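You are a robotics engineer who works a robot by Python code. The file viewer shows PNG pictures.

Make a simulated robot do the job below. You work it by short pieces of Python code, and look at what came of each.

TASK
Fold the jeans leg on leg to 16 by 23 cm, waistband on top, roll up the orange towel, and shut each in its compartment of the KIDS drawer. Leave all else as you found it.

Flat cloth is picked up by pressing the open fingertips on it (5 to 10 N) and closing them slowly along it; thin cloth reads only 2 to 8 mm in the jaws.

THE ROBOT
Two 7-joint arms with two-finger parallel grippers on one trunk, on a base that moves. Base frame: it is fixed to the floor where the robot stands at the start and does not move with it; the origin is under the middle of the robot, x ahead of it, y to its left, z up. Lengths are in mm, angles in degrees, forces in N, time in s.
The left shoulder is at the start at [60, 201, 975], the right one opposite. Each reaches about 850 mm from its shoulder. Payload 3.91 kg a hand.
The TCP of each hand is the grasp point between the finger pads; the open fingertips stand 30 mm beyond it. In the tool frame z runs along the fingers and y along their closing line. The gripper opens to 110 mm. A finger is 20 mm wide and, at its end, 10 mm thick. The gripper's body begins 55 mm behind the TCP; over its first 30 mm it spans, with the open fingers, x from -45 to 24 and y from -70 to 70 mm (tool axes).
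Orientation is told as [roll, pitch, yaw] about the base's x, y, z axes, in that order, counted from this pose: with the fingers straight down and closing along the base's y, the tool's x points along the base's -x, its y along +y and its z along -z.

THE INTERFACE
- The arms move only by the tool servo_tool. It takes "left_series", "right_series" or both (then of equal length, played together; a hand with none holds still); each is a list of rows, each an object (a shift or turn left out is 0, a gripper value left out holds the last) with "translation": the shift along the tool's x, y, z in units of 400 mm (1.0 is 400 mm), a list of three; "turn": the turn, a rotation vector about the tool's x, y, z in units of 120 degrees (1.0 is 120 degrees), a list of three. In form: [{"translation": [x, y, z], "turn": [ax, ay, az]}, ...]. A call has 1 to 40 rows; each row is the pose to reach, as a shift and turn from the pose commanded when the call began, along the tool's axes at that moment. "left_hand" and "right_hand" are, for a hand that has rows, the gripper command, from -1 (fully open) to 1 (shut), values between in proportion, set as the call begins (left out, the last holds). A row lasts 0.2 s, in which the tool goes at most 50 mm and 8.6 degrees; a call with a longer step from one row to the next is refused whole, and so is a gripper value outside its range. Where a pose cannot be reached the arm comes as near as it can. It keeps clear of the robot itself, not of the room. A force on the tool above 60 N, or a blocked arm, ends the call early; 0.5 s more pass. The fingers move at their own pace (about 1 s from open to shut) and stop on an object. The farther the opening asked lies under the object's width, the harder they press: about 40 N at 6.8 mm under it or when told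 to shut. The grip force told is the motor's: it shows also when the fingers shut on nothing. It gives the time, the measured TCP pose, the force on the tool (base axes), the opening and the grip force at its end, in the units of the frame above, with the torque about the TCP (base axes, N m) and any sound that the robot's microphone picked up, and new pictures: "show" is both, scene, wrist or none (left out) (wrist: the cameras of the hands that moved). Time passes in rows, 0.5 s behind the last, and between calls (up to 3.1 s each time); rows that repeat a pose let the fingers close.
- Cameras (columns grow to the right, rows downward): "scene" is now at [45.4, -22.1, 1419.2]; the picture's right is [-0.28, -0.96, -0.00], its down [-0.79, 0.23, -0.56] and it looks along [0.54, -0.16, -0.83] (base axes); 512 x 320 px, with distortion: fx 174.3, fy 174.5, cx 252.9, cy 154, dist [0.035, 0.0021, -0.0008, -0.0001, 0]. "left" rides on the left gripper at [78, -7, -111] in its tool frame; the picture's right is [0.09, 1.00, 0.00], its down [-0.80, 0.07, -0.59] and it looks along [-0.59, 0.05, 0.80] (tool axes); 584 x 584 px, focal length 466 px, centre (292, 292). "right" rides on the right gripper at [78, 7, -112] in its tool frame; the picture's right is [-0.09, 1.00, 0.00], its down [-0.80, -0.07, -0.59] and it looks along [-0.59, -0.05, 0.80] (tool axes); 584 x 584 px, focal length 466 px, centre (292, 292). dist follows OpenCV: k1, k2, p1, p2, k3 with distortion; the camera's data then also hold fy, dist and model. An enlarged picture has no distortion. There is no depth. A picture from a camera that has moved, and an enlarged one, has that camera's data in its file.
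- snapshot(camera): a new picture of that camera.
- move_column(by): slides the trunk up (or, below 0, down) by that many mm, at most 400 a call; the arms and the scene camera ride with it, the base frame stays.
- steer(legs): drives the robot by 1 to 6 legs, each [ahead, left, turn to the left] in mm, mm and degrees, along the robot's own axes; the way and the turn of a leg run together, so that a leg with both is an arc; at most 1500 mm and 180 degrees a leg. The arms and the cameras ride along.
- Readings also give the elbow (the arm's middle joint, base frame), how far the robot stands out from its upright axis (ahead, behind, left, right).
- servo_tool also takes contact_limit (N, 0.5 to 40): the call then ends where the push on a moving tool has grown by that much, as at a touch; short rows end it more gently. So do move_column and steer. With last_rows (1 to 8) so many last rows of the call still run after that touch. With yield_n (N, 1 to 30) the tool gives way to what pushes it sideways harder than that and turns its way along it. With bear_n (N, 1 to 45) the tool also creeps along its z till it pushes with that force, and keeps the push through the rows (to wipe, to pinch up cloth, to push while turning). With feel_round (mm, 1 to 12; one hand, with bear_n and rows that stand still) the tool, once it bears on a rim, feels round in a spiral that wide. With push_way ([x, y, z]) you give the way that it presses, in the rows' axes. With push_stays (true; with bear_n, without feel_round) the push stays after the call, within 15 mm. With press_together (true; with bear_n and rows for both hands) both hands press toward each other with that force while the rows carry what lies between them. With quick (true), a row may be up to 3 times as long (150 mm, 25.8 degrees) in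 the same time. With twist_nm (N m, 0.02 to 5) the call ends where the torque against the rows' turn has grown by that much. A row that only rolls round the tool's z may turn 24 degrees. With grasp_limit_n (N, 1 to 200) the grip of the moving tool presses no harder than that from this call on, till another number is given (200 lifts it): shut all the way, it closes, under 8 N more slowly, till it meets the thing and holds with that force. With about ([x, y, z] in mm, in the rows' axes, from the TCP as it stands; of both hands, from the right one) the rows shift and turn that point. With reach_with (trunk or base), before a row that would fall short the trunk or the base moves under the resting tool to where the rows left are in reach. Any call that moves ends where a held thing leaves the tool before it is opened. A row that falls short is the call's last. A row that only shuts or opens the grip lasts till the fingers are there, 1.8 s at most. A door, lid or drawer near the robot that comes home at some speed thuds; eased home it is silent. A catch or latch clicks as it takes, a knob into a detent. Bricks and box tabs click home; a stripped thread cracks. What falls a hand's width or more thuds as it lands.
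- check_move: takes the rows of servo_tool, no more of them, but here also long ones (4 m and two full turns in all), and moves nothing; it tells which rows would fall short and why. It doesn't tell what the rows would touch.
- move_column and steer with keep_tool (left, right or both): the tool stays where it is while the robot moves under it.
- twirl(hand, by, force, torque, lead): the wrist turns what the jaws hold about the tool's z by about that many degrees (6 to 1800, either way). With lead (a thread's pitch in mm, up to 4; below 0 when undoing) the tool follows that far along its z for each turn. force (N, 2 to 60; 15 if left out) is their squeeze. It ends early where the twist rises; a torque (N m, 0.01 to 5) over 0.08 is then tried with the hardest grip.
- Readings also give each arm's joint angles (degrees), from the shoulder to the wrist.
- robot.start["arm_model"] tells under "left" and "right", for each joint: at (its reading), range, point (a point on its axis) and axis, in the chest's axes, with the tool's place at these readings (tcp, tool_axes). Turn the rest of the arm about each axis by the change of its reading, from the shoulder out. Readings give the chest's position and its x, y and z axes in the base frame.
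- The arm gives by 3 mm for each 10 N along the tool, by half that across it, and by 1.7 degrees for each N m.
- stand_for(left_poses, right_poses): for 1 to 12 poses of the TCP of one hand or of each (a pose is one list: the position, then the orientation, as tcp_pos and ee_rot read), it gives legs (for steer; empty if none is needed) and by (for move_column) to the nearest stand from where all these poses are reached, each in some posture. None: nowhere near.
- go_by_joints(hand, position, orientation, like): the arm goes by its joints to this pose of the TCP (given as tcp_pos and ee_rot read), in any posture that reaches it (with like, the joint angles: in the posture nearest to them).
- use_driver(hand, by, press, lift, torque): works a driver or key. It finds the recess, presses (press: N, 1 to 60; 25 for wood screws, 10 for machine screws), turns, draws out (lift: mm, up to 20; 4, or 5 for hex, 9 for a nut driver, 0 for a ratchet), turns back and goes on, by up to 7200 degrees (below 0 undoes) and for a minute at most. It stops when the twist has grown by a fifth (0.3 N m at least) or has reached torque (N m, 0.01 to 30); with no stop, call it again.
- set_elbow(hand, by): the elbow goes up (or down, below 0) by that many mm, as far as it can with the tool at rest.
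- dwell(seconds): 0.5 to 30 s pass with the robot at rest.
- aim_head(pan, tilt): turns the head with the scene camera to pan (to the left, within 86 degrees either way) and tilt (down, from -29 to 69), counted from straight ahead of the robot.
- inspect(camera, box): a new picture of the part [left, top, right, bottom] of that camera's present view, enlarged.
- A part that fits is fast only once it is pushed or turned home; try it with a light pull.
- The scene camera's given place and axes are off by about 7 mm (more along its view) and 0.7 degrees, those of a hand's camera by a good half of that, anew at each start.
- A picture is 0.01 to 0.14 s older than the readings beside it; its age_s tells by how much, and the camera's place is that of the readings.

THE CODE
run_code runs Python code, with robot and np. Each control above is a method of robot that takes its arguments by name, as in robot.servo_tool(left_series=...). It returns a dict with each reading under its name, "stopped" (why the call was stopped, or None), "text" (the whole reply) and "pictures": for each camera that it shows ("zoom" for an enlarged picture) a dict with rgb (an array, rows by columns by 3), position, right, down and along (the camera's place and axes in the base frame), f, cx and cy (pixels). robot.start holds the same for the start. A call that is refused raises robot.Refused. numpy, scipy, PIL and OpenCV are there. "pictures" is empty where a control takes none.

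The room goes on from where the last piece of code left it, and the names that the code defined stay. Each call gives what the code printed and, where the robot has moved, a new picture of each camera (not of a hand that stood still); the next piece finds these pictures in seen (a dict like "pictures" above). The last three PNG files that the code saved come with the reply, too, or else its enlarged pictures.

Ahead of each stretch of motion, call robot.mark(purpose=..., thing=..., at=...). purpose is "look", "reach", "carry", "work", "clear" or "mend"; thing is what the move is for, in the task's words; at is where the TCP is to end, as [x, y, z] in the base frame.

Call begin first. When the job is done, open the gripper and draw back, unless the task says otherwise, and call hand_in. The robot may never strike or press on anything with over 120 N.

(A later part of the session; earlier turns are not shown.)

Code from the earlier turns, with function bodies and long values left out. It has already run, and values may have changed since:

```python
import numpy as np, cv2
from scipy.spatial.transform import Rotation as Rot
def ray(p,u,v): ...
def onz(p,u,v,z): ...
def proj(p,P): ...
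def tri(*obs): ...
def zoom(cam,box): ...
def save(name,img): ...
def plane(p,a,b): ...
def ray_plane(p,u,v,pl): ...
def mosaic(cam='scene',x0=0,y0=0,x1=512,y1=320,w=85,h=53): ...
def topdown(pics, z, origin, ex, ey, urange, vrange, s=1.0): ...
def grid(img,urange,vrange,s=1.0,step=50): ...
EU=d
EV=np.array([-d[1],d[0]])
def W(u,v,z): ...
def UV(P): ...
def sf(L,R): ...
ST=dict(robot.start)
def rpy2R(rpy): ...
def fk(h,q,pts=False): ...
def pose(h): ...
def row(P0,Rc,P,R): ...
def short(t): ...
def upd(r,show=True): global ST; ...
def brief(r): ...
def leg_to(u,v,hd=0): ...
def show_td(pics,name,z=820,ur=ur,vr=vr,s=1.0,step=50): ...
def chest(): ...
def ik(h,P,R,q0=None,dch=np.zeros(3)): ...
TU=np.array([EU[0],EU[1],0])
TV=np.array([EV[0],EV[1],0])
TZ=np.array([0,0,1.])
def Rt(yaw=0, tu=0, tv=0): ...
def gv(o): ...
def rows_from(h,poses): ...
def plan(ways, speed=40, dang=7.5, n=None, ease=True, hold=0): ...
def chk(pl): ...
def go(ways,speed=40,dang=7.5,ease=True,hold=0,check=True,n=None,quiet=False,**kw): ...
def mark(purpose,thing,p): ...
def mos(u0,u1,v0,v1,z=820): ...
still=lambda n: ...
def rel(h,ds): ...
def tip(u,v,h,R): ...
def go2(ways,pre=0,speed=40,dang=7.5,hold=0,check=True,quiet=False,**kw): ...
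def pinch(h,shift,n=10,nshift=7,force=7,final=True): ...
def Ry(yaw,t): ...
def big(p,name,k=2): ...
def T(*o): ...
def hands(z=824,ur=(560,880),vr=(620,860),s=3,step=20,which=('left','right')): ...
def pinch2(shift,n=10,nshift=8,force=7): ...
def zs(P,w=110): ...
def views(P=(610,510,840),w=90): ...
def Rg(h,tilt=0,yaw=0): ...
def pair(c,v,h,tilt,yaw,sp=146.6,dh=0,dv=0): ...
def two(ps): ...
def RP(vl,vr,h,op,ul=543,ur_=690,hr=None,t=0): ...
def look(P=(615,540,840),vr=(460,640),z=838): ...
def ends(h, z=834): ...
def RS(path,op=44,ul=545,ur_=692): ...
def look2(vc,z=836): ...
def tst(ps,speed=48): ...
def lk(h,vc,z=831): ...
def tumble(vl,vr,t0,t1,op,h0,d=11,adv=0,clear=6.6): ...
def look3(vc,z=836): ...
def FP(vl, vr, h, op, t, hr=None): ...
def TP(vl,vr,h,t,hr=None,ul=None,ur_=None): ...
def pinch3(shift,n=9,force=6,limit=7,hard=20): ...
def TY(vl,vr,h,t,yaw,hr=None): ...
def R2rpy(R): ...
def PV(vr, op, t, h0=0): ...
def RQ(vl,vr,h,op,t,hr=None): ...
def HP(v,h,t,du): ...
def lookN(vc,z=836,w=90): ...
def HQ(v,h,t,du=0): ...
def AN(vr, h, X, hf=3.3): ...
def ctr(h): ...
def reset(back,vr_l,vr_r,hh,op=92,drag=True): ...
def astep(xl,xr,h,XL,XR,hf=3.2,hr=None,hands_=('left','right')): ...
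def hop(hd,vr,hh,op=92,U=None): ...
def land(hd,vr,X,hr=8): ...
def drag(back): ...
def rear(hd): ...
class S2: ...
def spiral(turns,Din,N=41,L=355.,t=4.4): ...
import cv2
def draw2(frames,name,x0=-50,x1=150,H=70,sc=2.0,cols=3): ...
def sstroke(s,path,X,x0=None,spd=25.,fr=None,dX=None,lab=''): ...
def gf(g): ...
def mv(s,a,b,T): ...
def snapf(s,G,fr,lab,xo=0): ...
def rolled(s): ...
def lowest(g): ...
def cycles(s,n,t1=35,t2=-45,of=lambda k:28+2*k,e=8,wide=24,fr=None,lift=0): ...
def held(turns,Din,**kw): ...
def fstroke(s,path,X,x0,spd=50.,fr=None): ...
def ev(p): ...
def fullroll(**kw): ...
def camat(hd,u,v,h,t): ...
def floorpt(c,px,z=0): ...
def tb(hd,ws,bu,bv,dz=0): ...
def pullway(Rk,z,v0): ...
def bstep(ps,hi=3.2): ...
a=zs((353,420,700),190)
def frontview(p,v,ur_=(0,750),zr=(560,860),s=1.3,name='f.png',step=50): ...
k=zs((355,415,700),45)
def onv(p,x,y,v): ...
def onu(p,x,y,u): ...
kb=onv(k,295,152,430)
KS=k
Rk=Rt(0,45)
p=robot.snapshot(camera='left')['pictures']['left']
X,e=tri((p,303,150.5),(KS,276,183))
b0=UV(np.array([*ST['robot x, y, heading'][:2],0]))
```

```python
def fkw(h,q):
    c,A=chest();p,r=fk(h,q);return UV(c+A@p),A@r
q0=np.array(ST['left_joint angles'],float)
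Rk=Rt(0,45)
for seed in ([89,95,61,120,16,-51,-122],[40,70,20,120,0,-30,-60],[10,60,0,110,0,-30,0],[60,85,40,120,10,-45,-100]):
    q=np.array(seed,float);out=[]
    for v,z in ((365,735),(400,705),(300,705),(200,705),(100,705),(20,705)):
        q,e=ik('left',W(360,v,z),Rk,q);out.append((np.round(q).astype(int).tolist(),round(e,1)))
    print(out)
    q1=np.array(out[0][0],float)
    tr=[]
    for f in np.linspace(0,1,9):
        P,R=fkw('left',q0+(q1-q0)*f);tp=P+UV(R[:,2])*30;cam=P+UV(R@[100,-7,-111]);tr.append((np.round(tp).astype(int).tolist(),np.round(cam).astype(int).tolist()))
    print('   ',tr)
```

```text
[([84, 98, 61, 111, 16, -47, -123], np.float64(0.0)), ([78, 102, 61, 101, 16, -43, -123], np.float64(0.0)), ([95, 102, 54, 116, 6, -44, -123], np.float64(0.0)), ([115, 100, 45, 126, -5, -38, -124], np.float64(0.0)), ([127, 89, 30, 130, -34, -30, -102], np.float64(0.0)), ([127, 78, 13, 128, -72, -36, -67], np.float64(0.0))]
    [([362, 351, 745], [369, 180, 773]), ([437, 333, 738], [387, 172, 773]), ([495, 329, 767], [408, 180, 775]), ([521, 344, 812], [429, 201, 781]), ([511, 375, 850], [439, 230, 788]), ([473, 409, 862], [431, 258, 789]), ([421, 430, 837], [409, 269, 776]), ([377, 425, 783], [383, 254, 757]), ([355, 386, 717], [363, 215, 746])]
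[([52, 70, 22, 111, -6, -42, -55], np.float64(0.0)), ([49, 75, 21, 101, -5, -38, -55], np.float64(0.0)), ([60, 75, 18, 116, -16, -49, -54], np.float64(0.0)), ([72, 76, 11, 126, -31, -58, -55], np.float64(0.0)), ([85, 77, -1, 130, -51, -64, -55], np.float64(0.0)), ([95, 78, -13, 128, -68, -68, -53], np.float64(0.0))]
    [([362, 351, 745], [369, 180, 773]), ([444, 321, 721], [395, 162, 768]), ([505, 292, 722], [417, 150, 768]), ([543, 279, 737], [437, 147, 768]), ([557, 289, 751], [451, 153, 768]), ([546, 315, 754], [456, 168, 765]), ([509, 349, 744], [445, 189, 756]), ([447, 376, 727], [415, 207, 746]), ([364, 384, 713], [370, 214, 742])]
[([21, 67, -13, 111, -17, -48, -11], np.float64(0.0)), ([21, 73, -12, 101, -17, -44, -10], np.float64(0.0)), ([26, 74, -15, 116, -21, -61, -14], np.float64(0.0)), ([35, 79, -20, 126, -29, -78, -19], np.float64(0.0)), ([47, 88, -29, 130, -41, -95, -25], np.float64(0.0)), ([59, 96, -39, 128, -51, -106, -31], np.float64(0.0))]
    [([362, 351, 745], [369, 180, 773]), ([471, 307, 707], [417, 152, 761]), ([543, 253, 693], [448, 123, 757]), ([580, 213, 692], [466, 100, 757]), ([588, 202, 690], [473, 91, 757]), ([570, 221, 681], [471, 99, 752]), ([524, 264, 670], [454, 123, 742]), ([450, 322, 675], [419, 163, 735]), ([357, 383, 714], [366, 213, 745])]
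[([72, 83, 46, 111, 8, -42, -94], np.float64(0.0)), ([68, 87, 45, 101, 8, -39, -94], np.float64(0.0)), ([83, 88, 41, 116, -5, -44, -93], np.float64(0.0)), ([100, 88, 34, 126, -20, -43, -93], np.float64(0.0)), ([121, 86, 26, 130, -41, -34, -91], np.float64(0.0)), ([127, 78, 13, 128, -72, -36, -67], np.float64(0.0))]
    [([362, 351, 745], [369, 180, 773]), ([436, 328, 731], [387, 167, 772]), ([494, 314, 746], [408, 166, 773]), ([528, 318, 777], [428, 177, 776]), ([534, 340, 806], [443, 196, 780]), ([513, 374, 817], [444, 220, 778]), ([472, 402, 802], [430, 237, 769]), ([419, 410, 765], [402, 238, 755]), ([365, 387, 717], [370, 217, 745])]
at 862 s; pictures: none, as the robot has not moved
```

```python
P=W(360,358,738);q1,e=ik('left',P,Rk,[46,69,15,113,-8,-44,-46]);print(np.round(q1),e)
for f in np.linspace(0,1,9):
    Pq,R=fkw('left',q0+(q1-q0)*f);print(np.round(Pq+UV(R[:,2])*30),end=' ')
P1=p
mark('reach','KIDS drawer',(360,358,738))
r=upd(robot.go_by_joints(hand='left',position=[float(x) for x in P],orientation=[float(x) for x in R2rpy(Rk)],like=[float(x) for x in q1]))
p=robot.snapshot(camera='left')['pictures']['left'];big(p,'b.png')
k2=zs((358,415,695),45);big(k2,'a.png')
```

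```text
[ 47.  67.  15. 112.  -9. -43. -46.] 0.00010288988884120899
[362. 351. 745.] [448. 318. 719.] [511. 285. 718.] [549. 267. 729.] [563. 272. 741.] [552. 297. 742.] [514. 331. 733.] [448. 363. 720.] [360. 379. 717.] t=866.9 stopped=None
 L uvz=[359.8 358.1 737.9] rpy=[ -0.4 -44.9   0.4] F=[-0.2 -0.2 -0.2] M=[0.0, -0.02, 0.0] open=54.8 grip=0.0 q=[ 46  67  14 112 -10 -44 -43]
 R uvz=[835.3 289.6 974.7] rpy=[-0.2 -4.7 94.8] F=[ 0.  -0.5 -0.1] M=[0.0, -0.04, 0.01] open=26.1 grip=3.8 q=[ 20  30  34 114 -41  51 -55]
 base uv=[ 667.  -116.7] hd=-0.1 chest z=1105
at 867 s; pictures: scene, left, b.png, a.png
```

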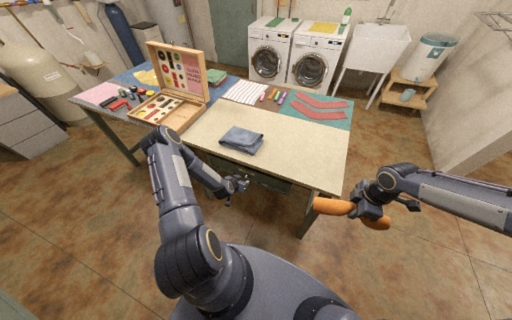

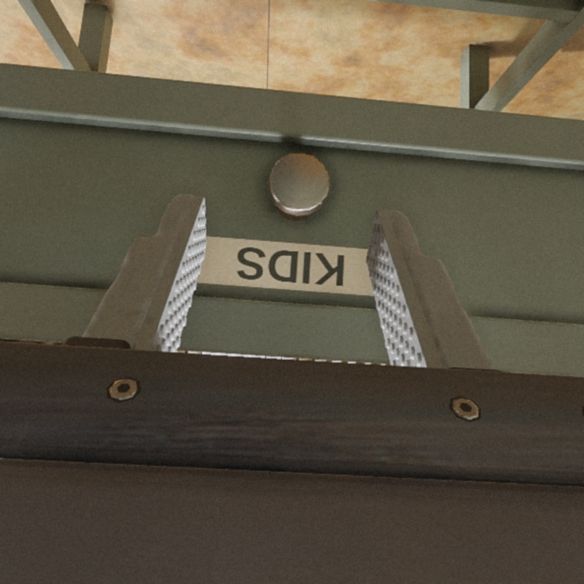

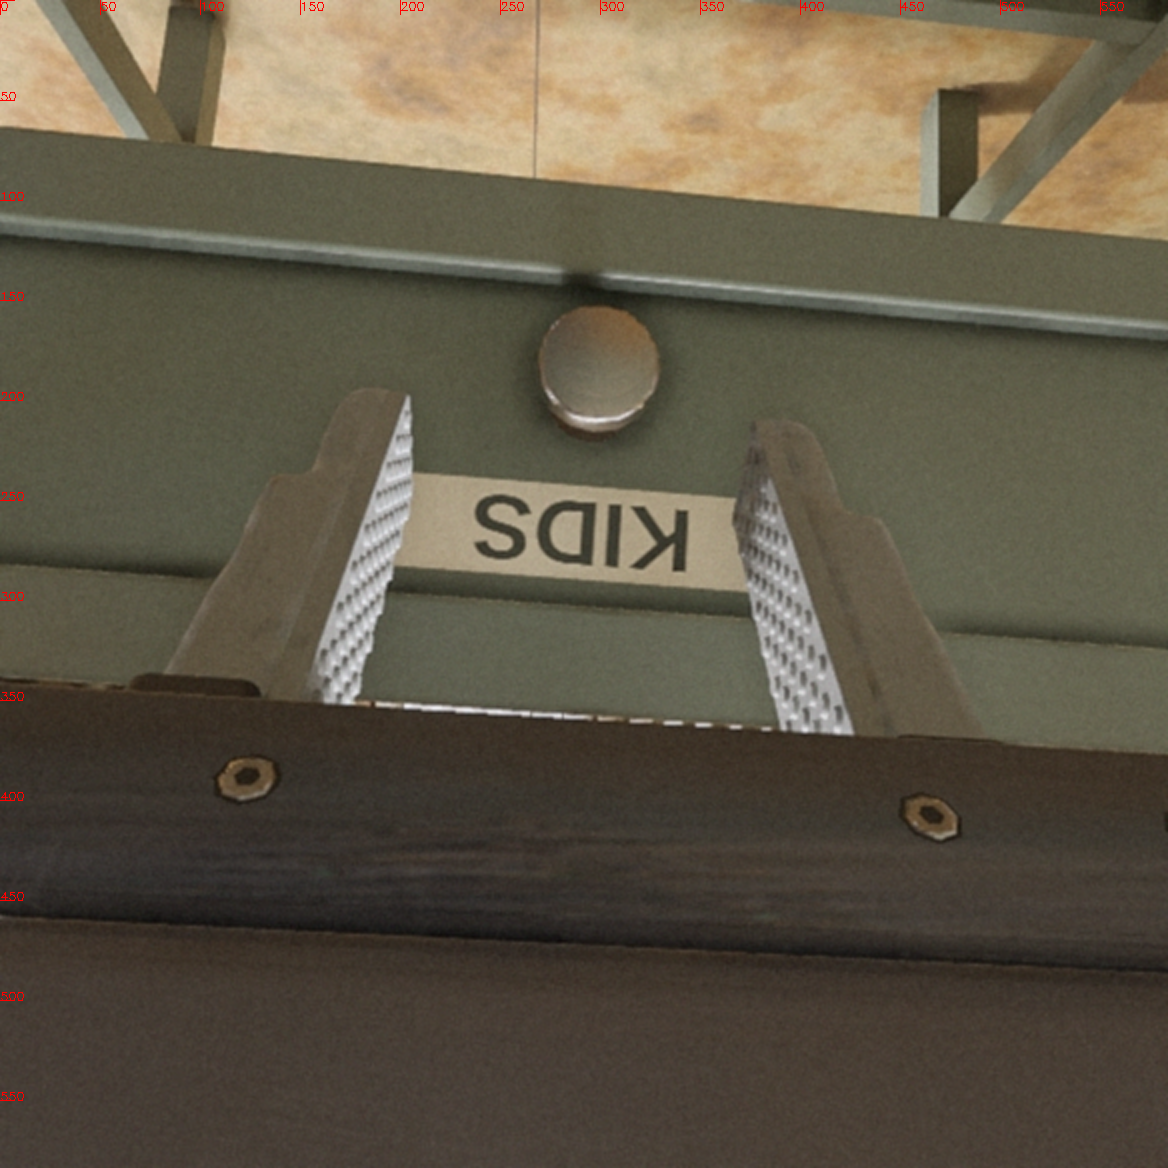

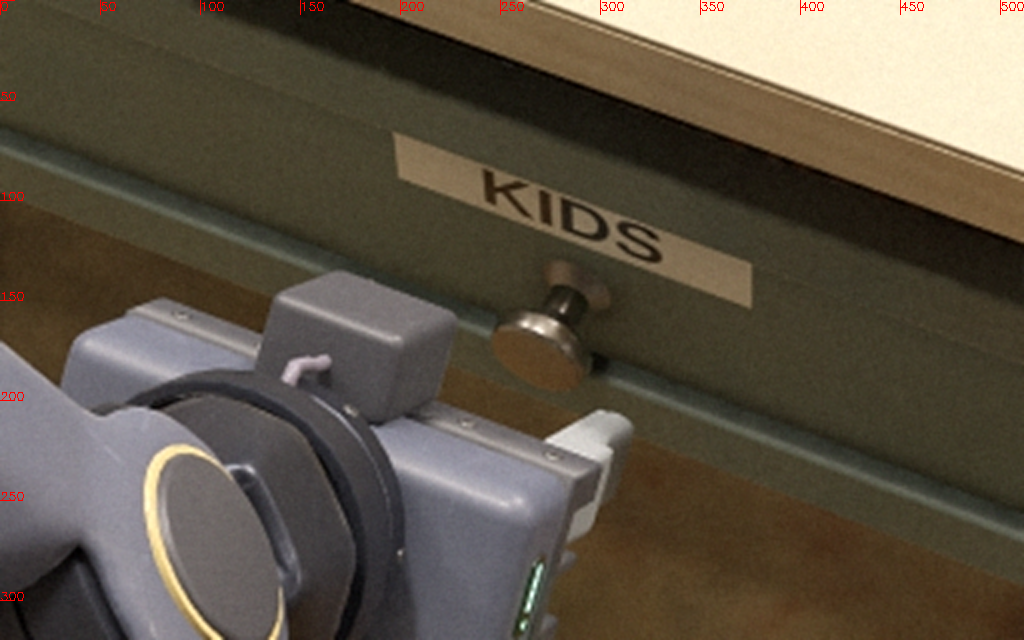

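```python
X,e=tri((P1,303,150.5),(p,299.5,181));print('face',UV(X),e)
X,e=tri((P1,303,150.5),(p,299.5,181),(k2,269,174));print('face3',UV(X),e)
X,e=tri((P1,342.5,219),(p,344,256.5));print('K top',UV(X),e)
X,e=tri((P1,341,245),(p,343,285));print('K bot',UV(X),e)
for v in (400,410,420):print(v,onv(P1,303,150.5,v),onv(p,299.5,181,v),np.linalg.norm(onv(P1,277,152,v)-onv(P1,329,156,v)),np.linalg.norm(onv(p,269.5,182,v)-onv(p,329.5,187,v)))
# the scene camera's offset here, from the fingertip it sees
Pq,R=pose('left');o=ST['left_opening']
for s_ in (-1,1):
    for x_ in(-10,10):print(s_,x_,np.round(proj(k2,Pq+R@[x_,s_*(o/2+5),30])))
```

```text
face [356.5 416.7 682.9] [0.1, 0.1]
face3 [358.6 419.4 680.8] [2.3, 2.5, 4.8]
K top [331.2 441.9 708.7] [0.0, 0.0]
K bot [329.9 449.9 721.2] [0.3, 0.3]
400 [357.6 400.  690.9] [357.4 400.  689.7] 24.181074053041588 23.89586969586273
410 [357.  410.  686.1] [356.8 410.  685.6] 25.369765757239474 25.255773338427545
420 [356.4 420.  681.3] [356.3 420.  681.5] 26.558457461437474 26.615676980992422
-1 -10 [291. 197.]
-1 10 [279. 235.]
1 -10 [173. 152.]
1 10 [162. 190.]
at 867 s; pictures: none, as the robot has not moved
```

```python
mark('reach','KIDS drawer',(356.5,408.5,695))
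r=go({'left':[(357,392,709,Rk)]},speed=16,quiet=True,ease=False)
r=go({'left':[(356.5,408.5,695,Rk)]},speed=8,quiet=True,contact_limit=8)
print(r['stopped'],ST['left_wrist_force'])
p=robot.snapshot(camera='left')['pictures']['left'];save('b.png',p['rgb'])
if r['stopped'] is None:
    r=upd(robot.servo_tool(left_series=still(4),left_hand=1,grasp_limit_n=200))
k2=zs((358,415,695),45);big(k2,'a.png')
```

```text
rows 3 every row is in reach
rows 4 every row is in reach
stopped in row 4 (left hand): the force on the tool changed by as much as was asked; the commanded pose now lies on the row's line, as far along as the tool got [-2.8, -0.1, 0.0]
at 870 s; pictures: scene, left, b.png, a.png
```

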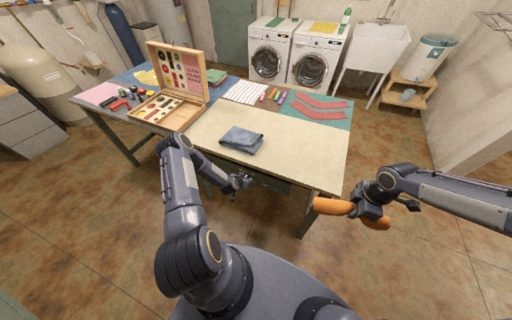

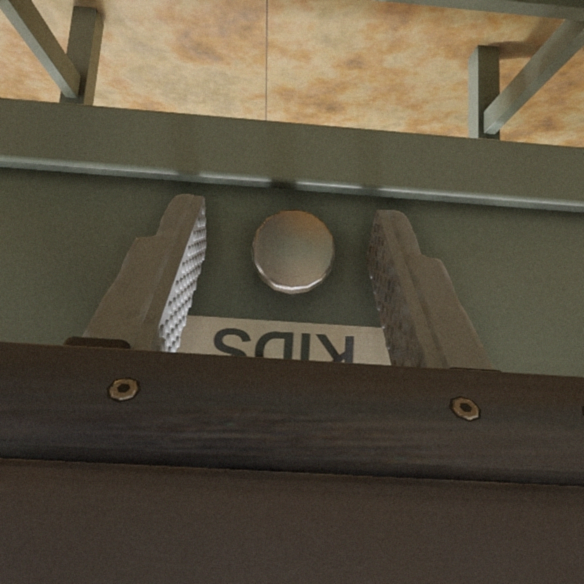

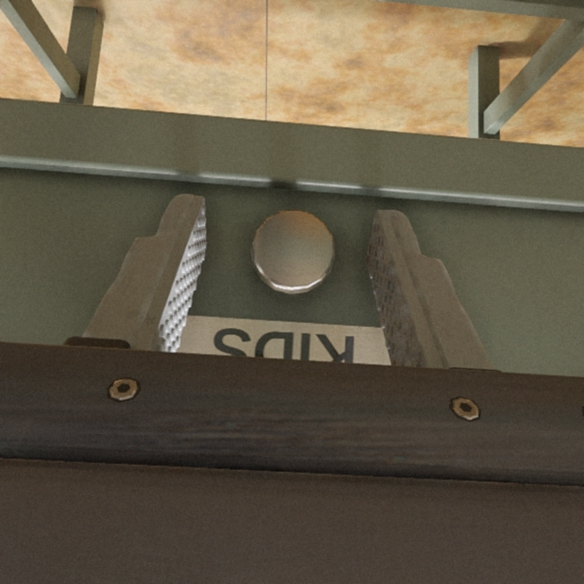

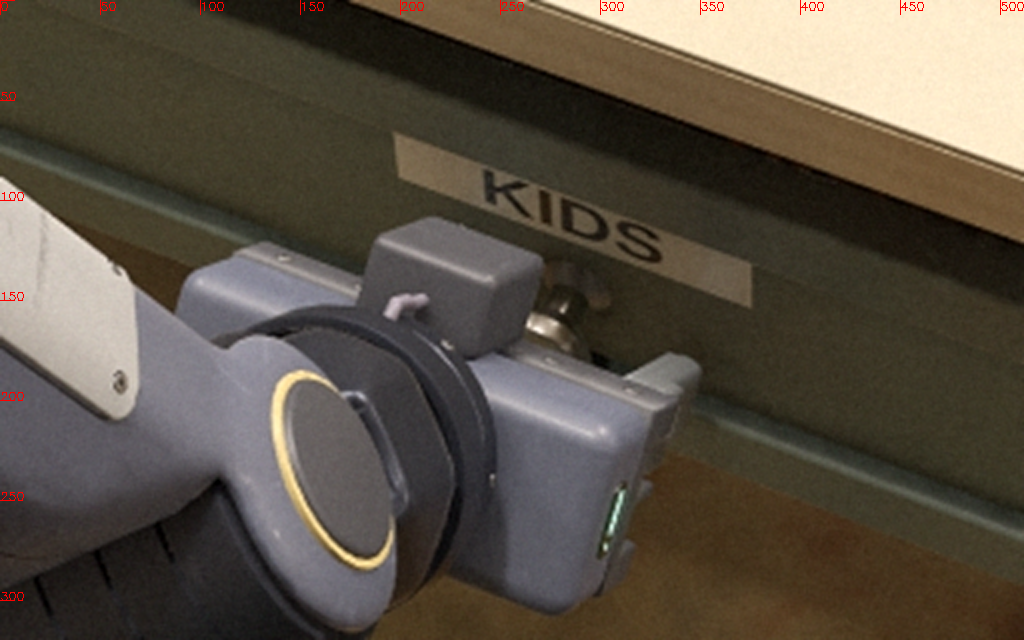

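```python
print(np.round(UV(np.array(ST['left_tcp_pos'])),1))
X,e=tri((P1,303,150.5),(p,293.5,248));print('face',UV(X),e)
t=UV(np.array(ST['left_tcp_pos']))
r=go({'left':[(356.5,t[1]-2,t[2],Rk)]},n=1,ease=False,hold=4,check=False,left_hand=1,grasp_limit_n=200)
p=robot.snapshot(camera='left')['pictures']['left']
```

```text
[357.1 403.8 696.6]
face [356.6 415.7 683.4] [0.1, 0.1]
t=871.4 stopped=None
 L uvz=[355.6 403.5 698.1] rpy=[  0.4 -45.2  -0. ] F=[-3.1 -0.1  2.3] M=[-0.01, -0.07, -0.09] open=27.3 grip=40.0 q=[ 42  74  13  99  -9 -39 -43]
 R uvz=[835.1 289.6 974.7] rpy=[-0.2 -4.7 94.8] F=[ 0.1 -0.3 -0.2] M=[0.0, -0.04, 0.0] open=26.1 grip=4.2 q=[ 20  30  34 114 -41  51 -55]
 base uv=[ 666.9 -116.6] hd=-0.1 chest z=1105
at 871 s; pictures: scene, left
```

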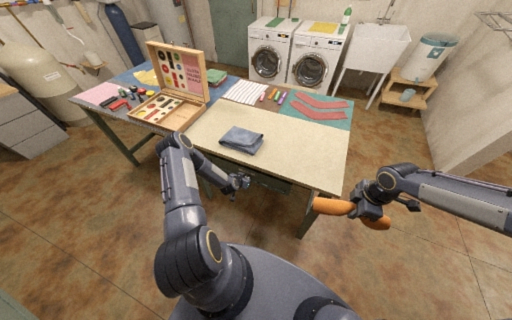

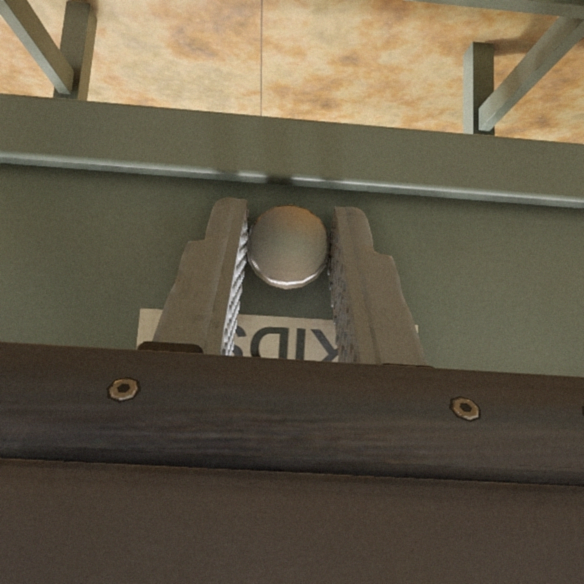

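```python
mark('work','KIDS drawer',(355.6,233,698))
ds=[(0,-d,0) for d in (3,8,16,28,44,62,82,102,122,142,158,170)]
r=upd(robot.servo_tool(left_series=rel('left',ds),yield_n=10))
a=zs((360,350,720),150);big(a,'a.png')
```

```text
t=874.2 stopped=None
 L uvz=[354.9 238.1 698.2] rpy=[  0.4 -45.8  -0.2] F=[-1.6  9.   0. ] M=[0.25, -0.21, -0.01] open=27.3 grip=40.1 q=[ 58  75   5 121 -29 -60 -43]
 R uvz=[835.1 289.6 974.8] rpy=[-0.2 -4.7 94.8] F=[-0.1 -0.3 -0.2] M=[-0.02, -0.03, 0.01] open=26.1 grip=3.9 q=[ 20  30  34 115 -41  51 -55]
 base uv=[ 667.  -116.7] hd=-0.1 chest z=1105
at 874 s; pictures: scene, left, a.png
```

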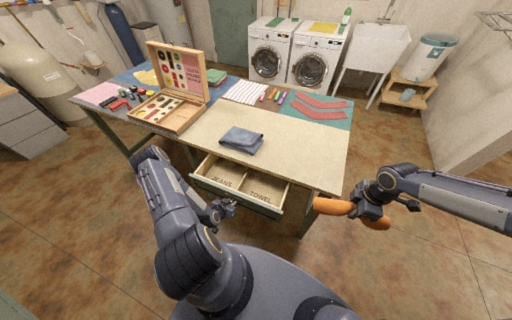

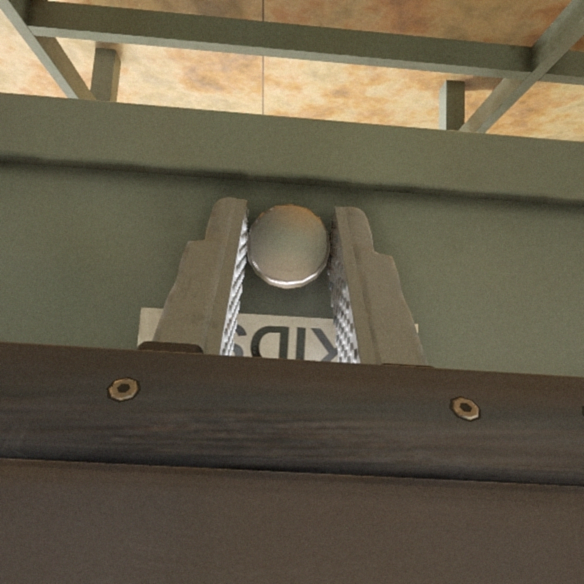

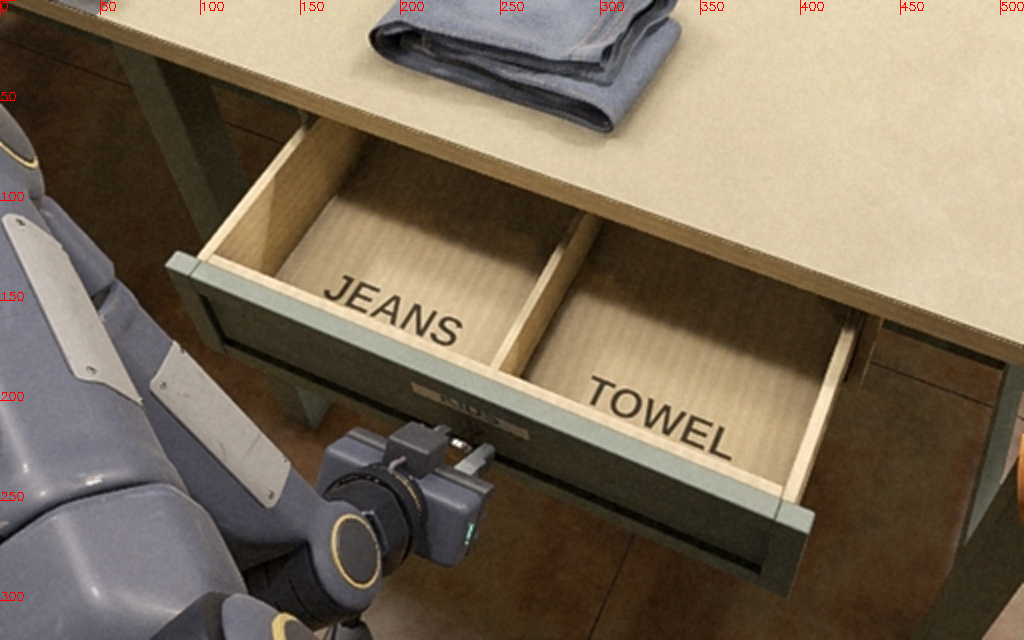

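```python
mark('work','KIDS drawer',(352,65,698))
ds=[(-1.0-0.008*d,-d,0) for d in range(10,176,15)]
pl={'left_series':rel('left',ds)};print(chk(pl))
r=upd(robot.servo_tool(**pl,contact_limit=14,yield_n=10))
a=zs((360,270,720),190);big(a,'a.png')
```

```text
rows 12 every row is in reach
True
t=881.6 stopped=None
 L uvz=[354.   62.8 698.4] rpy=[ -0.1 -45.7  -0.2] F=[ 2.3  9.4 -3.6] M=[0.05, -0.21, -0.08] open=27.3 grip=40.2 q=[ 79  80 -16 128 -58 -76 -46]
 R uvz=[835.1 289.7 974.7] rpy=[-0.2 -4.7 94.8] F=[-0.1 -0.3 -0.3] M=[-0.02, -0.03, 0.0] open=26.1 grip=3.8 q=[ 20  30  34 114 -41  52 -55]
 base uv=[ 667.  -116.7] hd=-0.1 chest z=1105
at 882 s; pictures: scene, left, a.png
```

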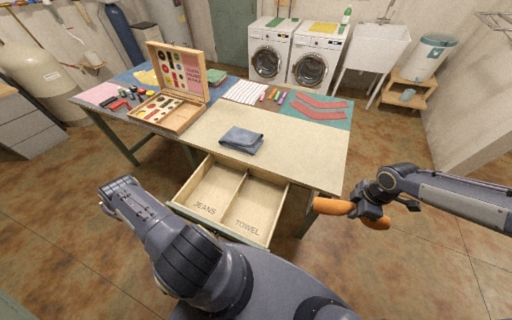

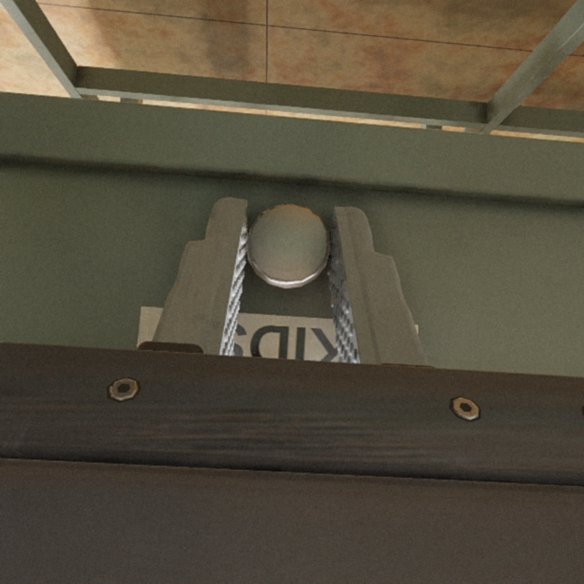

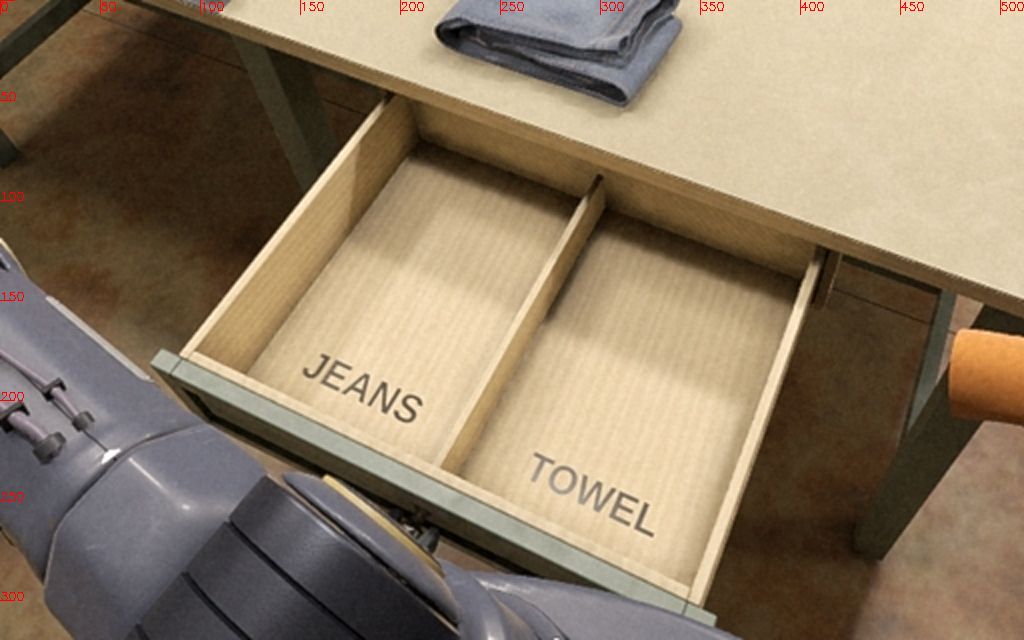

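```python
print('knob pred',proj(KS,W(356.6,415.7,683.4)),'seen 276,183','f',KS['f'])
d0=ray(KS,276,183)[1];d1=W(356.6,415.7,683.4)-np.array(KS['position']);d1/=np.linalg.norm(d1)
RC=Rot.align_vectors([d1],[d0])[0];print(np.degrees(RC.magnitude()))
def cor(p):
    q=dict(p)
    for k in ('right','down','along'):q[k]=RC.apply(np.array(p[k]))
    return q
A=cor(a);print(UV(np.array(A['position'])))
f=lambda x,y,z:np.round(UV(onz(A,x,y,z)))
print('front top corners',f(75.5,178,759.5),f(81,174,759.5),f(358,309,759.5))
for z in (750,755):print(z,'wall tops: L outer front',f(90,178,z),'L inner front',f(96,176,z),'L inner back',f(200,49,z),'R inner front',f(346,291,z),'R inner back',f(409,125,z))
for z in (640,650,660):print(z,'floor: BL',f(209,71,z),'L front',f(123,186,z),'div R back',f(302,105,z),'div R front',f(229,236,z),'BR',f(400,139,z))
for z in (700,710,720,730):print(z,'div top',f(299,88,z),f(221,231,z))
save('td1.png',grid(topdown([A],650,(0,0),EU,EV,(60,680),(60,520),1.6),(60,680),(60,520),1.6,20))
```

```text
knob pred [260.8 177.4] seen 276,183 f 1986.7
0.46499272819430454
[ 632.2  -67.8 1557. ]
front top corners [ 89.  93. 760.] [ 92. 103. 760.] [625. 105. 760.]
750 wall tops: L outer front [106. 106. 750.] L inner front [114. 114. 750.] L inner back [121. 447. 750.] R inner front [599. 122. 750.] R inner back [601. 449. 750.]
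755 wall tops: L outer front [110. 105. 755.] L inner front [117. 113. 755.] L inner back [124. 444. 755.] R inner front [599. 121. 755.] R inner back [602. 446. 755.]
640 floor: BL [109. 467. 640.] L front [108. 144. 640.] div R back [358. 470. 640.] div R front [357. 146. 640.] BR [590. 478. 640.]
650 floor: BL [115. 461. 650.] L front [114. 141. 650.] div R back [361. 464. 650.] div R front [360. 144. 650.] BR [590. 472. 650.]
660 floor: BL [121. 455. 660.] L front [120. 139. 660.] div R back [364. 458. 660.] div R front [363. 141. 660.] BR [591. 466. 660.]
700 div top [351. 473. 700.] [357. 134. 700.]
710 div top [354. 466. 710.] [360. 131. 710.]
720 div top [357. 460. 720.] [364. 129. 720.]
730 div top [361. 454. 730.] [367. 127. 730.]
at 882 s; pictures: td1.png
```

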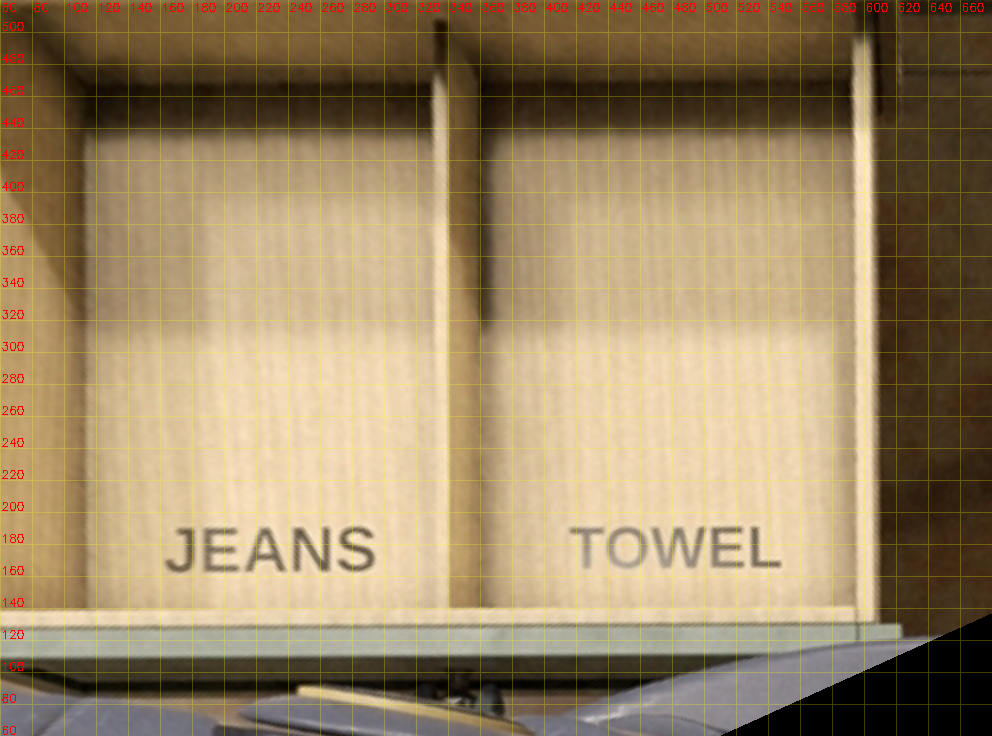

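```python
b0=UV(np.array([*ST['robot x, y, heading'][:2],0]))
ZF=648
def tipd(u,v,h,R):
    z=UV(R[:,2]); return (u-30*z[0],v-30*z[1],ZF+h-30*z[2],R)
wr=[(640,270,955,Rt(48,4,3)),(440,258,900,Rt(0,5,0)),tipd(420,258,110,Rt(0,5,0)),tipd(398,258,3,Rt(0,5,0)),tipd(385,258,12,Rt(0,5,28)),tipd(420,258,90,Rt(0,5,28))]
pl=plan({'right':wr},speed=48,dang=8.4,ease=False);print(len(pl['right_series']));chk(pl)
q=np.array(ST['right_joint angles'],float)
for x in wr:q,e=ik('right',W(*x[:3]),x[3],q);print(np.round(q),round(e,1))
print('left')
wl=[(354,40,722,Rt(0,45)),(330,70,830,Rt(0,40)),(290,300,930,Rt(0,22)),(285,520,930,Rt(0,6)),(285,530,870,Rt(0,6)),(270,470,870,Rt(-90,0))]
pl=plan({'left':wl},speed=48,dang=8.4,ease=False);print(len(pl['left_series']));chk(pl)
q=np.array(ST['left_joint angles'],float)
for x in wl:q,e=ik('left',W(*x[:3]),x[3],q);print(np.round(q),round(e,1))
```

```text
28
rows 28 every row is in reach
[-22.  44.  17. 108. -42.  45.  21.] 0.0
[-49.  71.   8.  74. -30.  52.  74.] 0.0
[-49.  87.   5.  66. -32.  45.  76.] 0.0
[-49. 105.   5.  48. -32.  44.  74.] 0.0
[-39.  98.   5.  71. -35.   3.  73.] 0.0
[-38.  83.   4.  86. -34.   2.  73.] 0.0
left
30
rows 30 every row is in reach
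[ 81.  77. -19. 132. -62. -78. -47.] 0.0
[ 70.  48. -22. 148. -62. -65. -36.] 0.0
[ 32.  21.   2. 119. -31.  12.  -5.] 0.0
[ 18.  56.   5.  53. -25.  62.  -7.] 0.0
[ 19.  64.   5.  49. -25.  58.  -7.] 0.0
[ 29.  58.  19.  61. -40.  62. -90.] 0.0
at 882 s; pictures: scene
```

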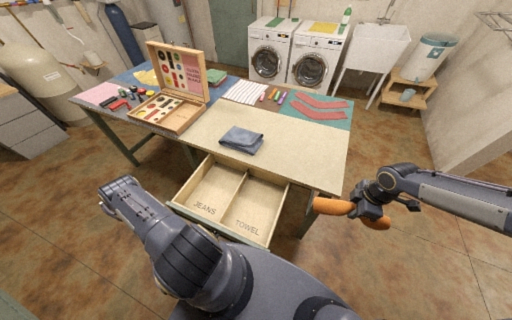

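```python
mark('carry','orange towel',(428,258,850))
w={'right':[(810,287,973,Rt(90,0,5)),(640,268,955,Rt(45,4,3)),(470,258,915,Rt(3,5,0)),(428,258,850,Rt(0,5,0))],
   'left':[(354,42,720,Rt(0,45)),(335,55,810,Rt(0,44)),(310,120,880,Rt(0,42)),(300,160,900,Rt(0,42))]}
pl=plan(w,36,8)
for k_ in pl:pl[k_]=still(2)+pl[k_]
assert chk(pl)
r=upd(robot.servo_tool(**pl,left_hand=gv(56)))
a=zs((420,262,720),130);big(a,'a.png')
```

```text
rows 17 every row is in reach
t=887.5 stopped=None
 L uvz=[298.1 156.6 900. ] rpy=[ -0.1 -41.4   0.4] F=[-0.5 -0.2  0. ] M=[-0.03, -0.02, -0.03] open=56.3 grip=0.1 q=[ 50  22 -18 147 -58 -43 -10]
 R uvz=[428.9 258.4 850.2] rpy=[ 0.  -5.   0.1] F=[-0.2 -0.7 -0.3] M=[0.0, -0.1, 0.07] open=22.0 grip=4.6 q=[-48  78   9  71 -34  49  76]
 base uv=[ 667.  -116.7] hd=-0.1 chest z=1105
at 889 s; pictures: scene, right, left, a.png
```

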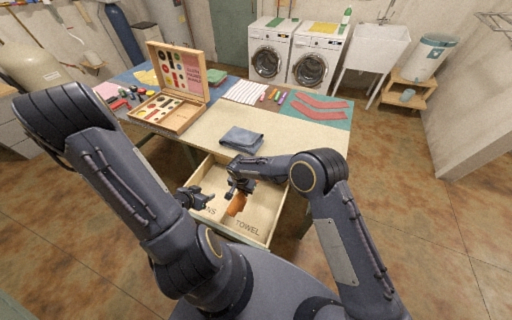

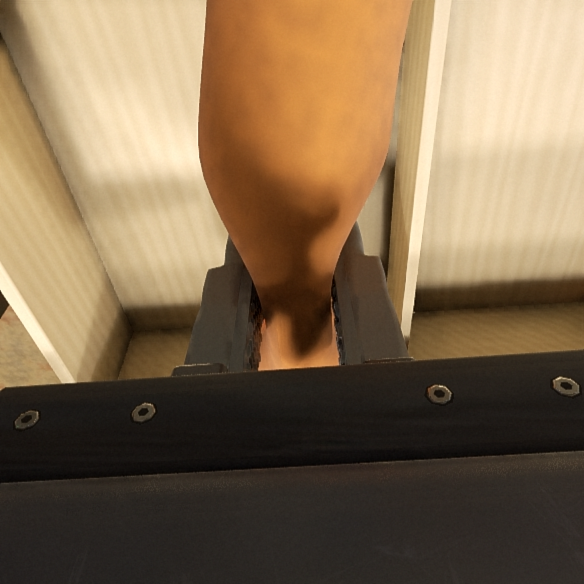

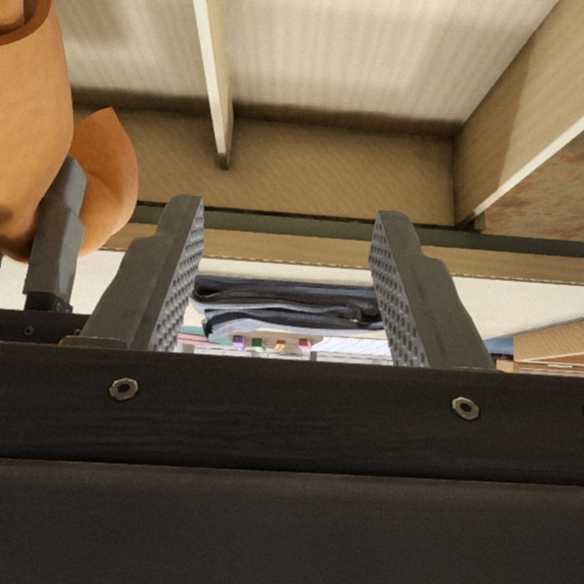

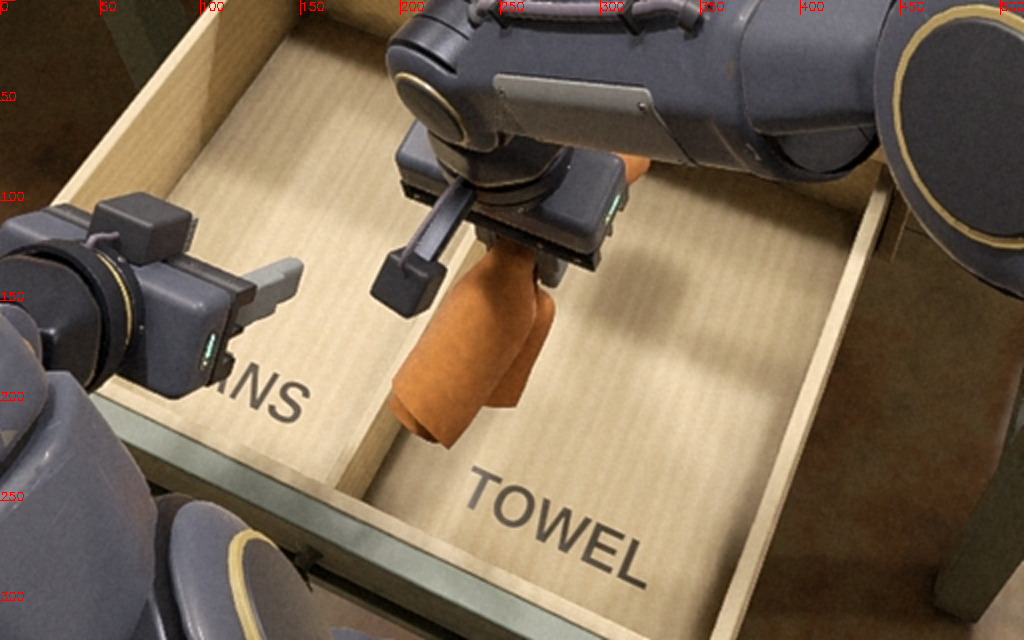

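```python
pL=robot.snapshot(camera='left')['pictures']['left'];pR=robot.snapshot(camera='right')['pictures']['right']
zl=zoom('left',[170,70,290,190]);zr=zoom('right',[350,260,470,380]);save('b.png',np.hstack([zl['rgb'],zr['rgb']]))
zl2=zoom('left',[0,0,200,280]);save('c.png',zl2['rgb'])
print(np.round(UV(np.array(pL['position']))),np.round(UV(np.array(pR['position']))))
for z in (640,648,656):
    print(z,'L: BL corner',np.round(UV(onz(pL,453,139,z))),'div left foot',np.round(UV(onz(pL,235,118,z))),'R: BR corner',np.round(UV(onz(pR,131,333,z))),'div right foot',np.round(UV(onz(pR,389,308,z))),np.round(UV(onz(pR,412,5,z))))
```

```text
[306.  25. 932.] [423. 170. 954.]
640 L: BL corner [107. 491. 640.] div left foot [353. 490. 640.] R: BR corner [605. 485. 640.] div right foot [357. 475. 640.] [355. 231. 640.]
648 L: BL corner [112. 478. 648.] div left foot [352. 477. 648.] R: BR corner [600. 477. 648.] div right foot [358. 467. 648.] [357. 229. 648.]
656 L: BL corner [118. 466. 656.] div left foot [351. 465. 656.] R: BR corner [596. 469. 656.] div right foot [360. 459. 656.] [359. 228. 656.]
at 889 s; pictures: b.png, c.png
```

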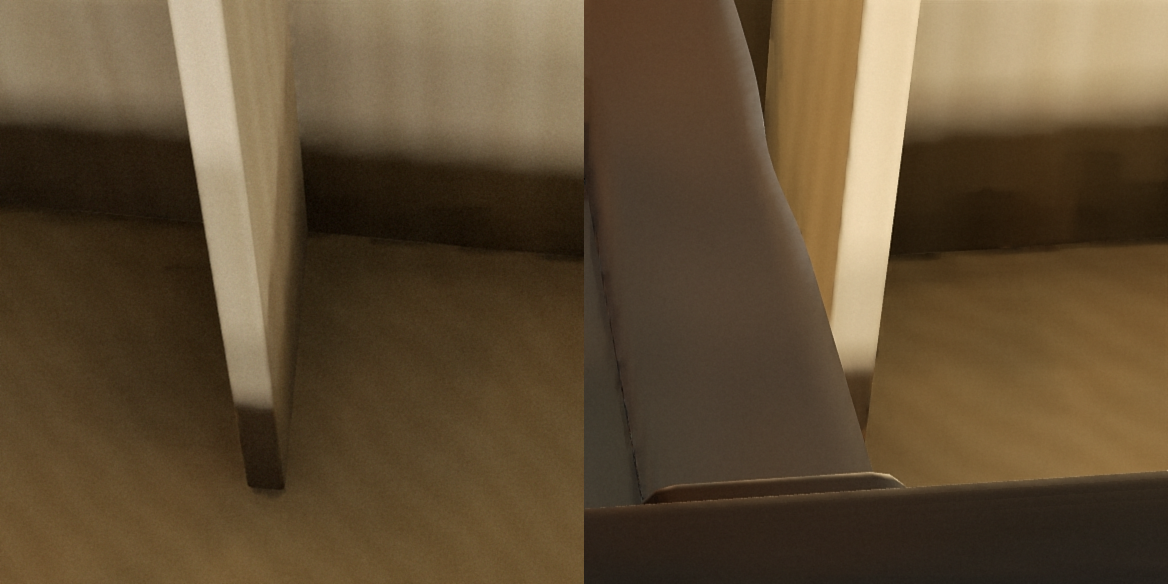

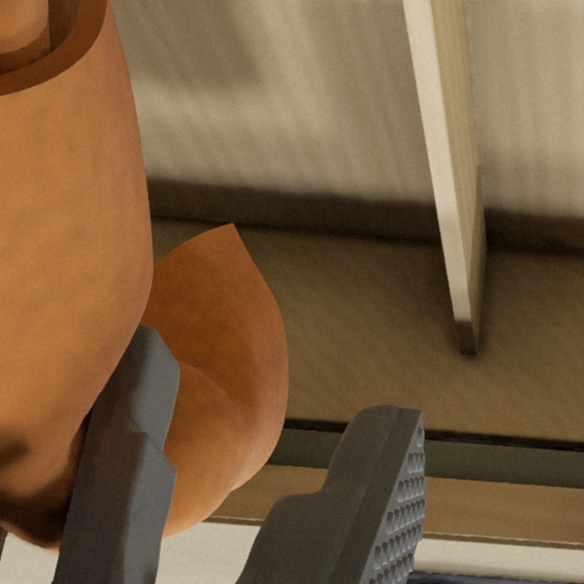

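```python
for v in (340,370,400):print(v,np.round(onv(pL,110,108,v)),np.round(onv(pL,138,185,v)))
A2=cor(a)
for z in (740,760,780):print(z,'near flap',np.round(UV(onz(A2,258,203,z))),'near end',np.round(UV(onz(A2,212,215,z+30))))
X,e=tri((zl,254,489),(cor(A if False else zs((357,460,712),60)),256,160));print('skip')
zz=zs((430,200,790),60);big(zz,'a.png')
```

```text
340 [429. 340. 736.] [402. 340. 794.]
370 [441. 370. 717.] [411. 370. 781.]
400 [453. 400. 698.] [420. 400. 768.]
740 near flap [445. 207. 740.] near end [410. 162. 770.]
760 near flap [449. 200. 760.] near end [415. 156. 790.]
780 near flap [454. 193. 780.] near end [421. 150. 810.]
skip
at 889 s; pictures: a.png
```

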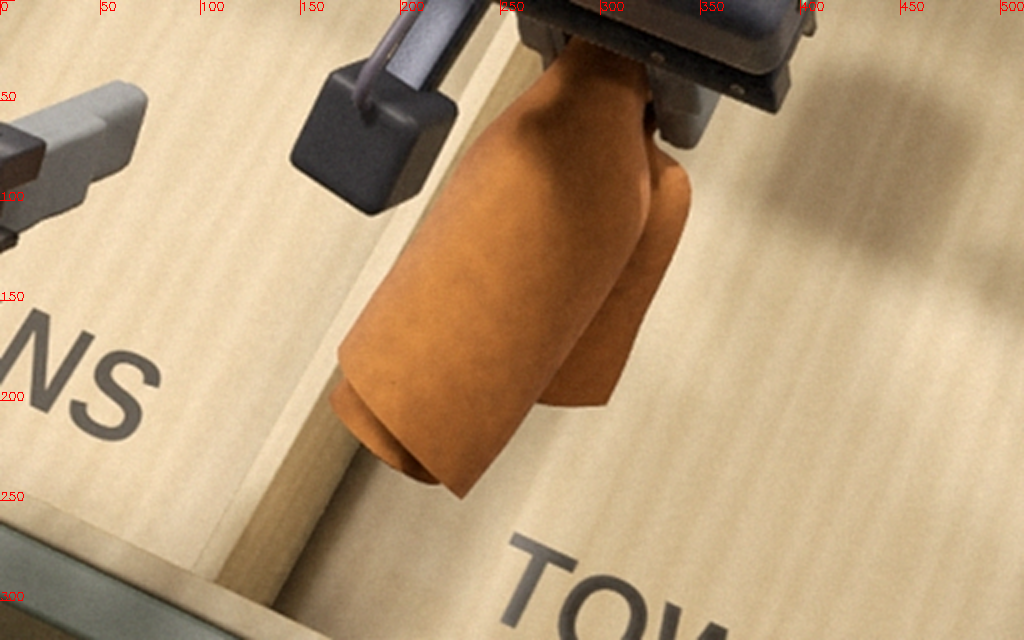

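```python
R0r=Rt(0,5,0)
mark('carry','orange towel',(396,260,695))
r=go({'right':[tipd(429,261,105,R0r),tipd(414,262,72,R0r),tipd(402,263,42,R0r),tipd(396,263,18,R0r)]},speed=22)
a=zs((410,262,680),100);big(a,'a.png')
```

```text
rows 9 every row is in reach
t=890.7 stopped=None
 L uvz=[298.6 157.1 900.2] rpy=[ -0.1 -41.4   0.4] F=[-0.3 -0.1  0.2] M=[-0.03, 0.0, -0.02] open=56.3 grip=0.1 q=[ 50  22 -17 147 -58 -43 -10]
 R uvz=[396.4 260.1 695.8] rpy=[-0.1 -5.  -0. ] F=[-0.3 -0.4  0.2] M=[-0.03, -0.09, 0.07] open=22.0 grip=4.3 q=[-48 103   6  49 -34  45  74]
 base uv=[ 667.  -116.7] hd=-0.1 chest z=1105
at 891 s; pictures: scene, right, a.png
```

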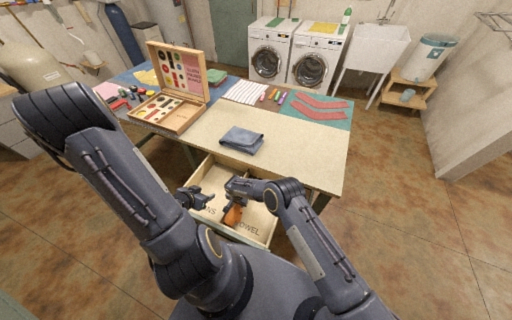

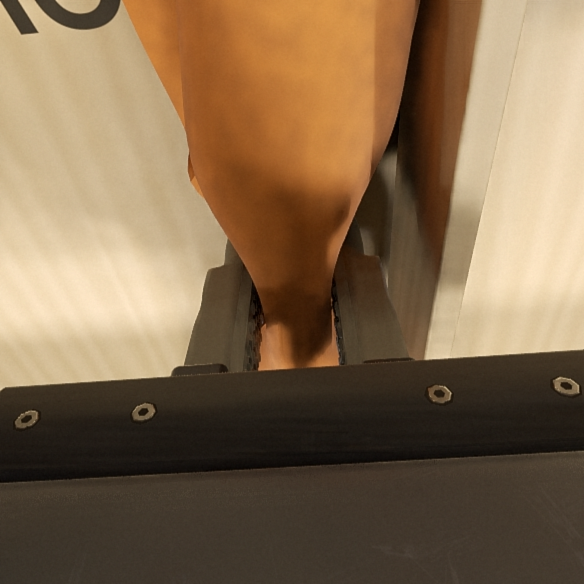

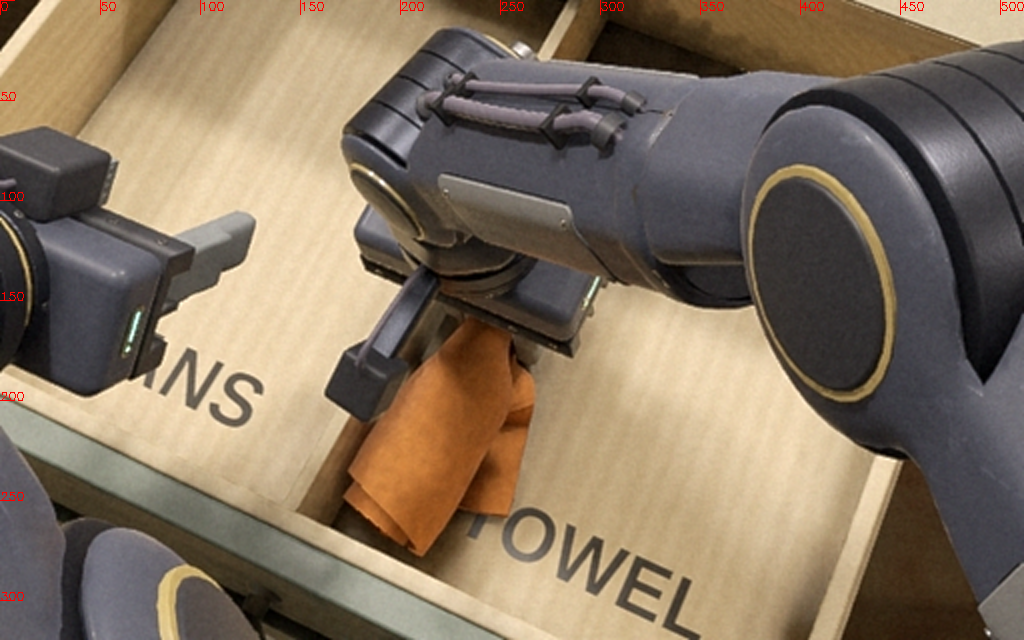

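```python
pL=robot.snapshot(camera='left')['pictures']['left']
zl=zoom('left',[0,0,260,260]);save('b.png',zl['rgb'][::-1,::-1].copy())
pR=robot.snapshot(camera='right')['pictures']['right']
for z in (645,650,655):print(z,np.round(UV(onz(pR,388,330,z)),1),np.round(UV(onz(pR,398,160,z)),1),np.round(UV(onz(pR,398,160,z)),1))
for z in (705,712,720):print(z,np.round(UV(onz(pR,425,352,z)),1),np.round(UV(onz(pR,452,345,z)),1),np.round(UV(onz(pR,482,5,z)),1),np.round(UV(onz(pR,524,5,z)),1))
```

```text
645 [357.3 336.7 645. ] [358.  249.5 645. ] [358.  249.5 645. ]
650 [358.4 331.4 650. ] [359. 247. 650.] [359. 247. 650.]
655 [359.5 326.1 655. ] [360.  244.5 655. ] [360.  244.5 655. ]
705 [358.2 283.9 705. ] [350.3 281.4 705. ] [357.4 191.4 705. ] [350. 192. 705.]
712 [360.5 275.6 712. ] [353.3 273.4 712. ] [359.8 190.  712. ] [353.  190.6 712. ]
720 [363.2 266.2 720. ] [356.6 264.1 720. ] [362.6 188.3 720. ] [356.3 188.9 720. ]
at 891 s; pictures: b.png
```

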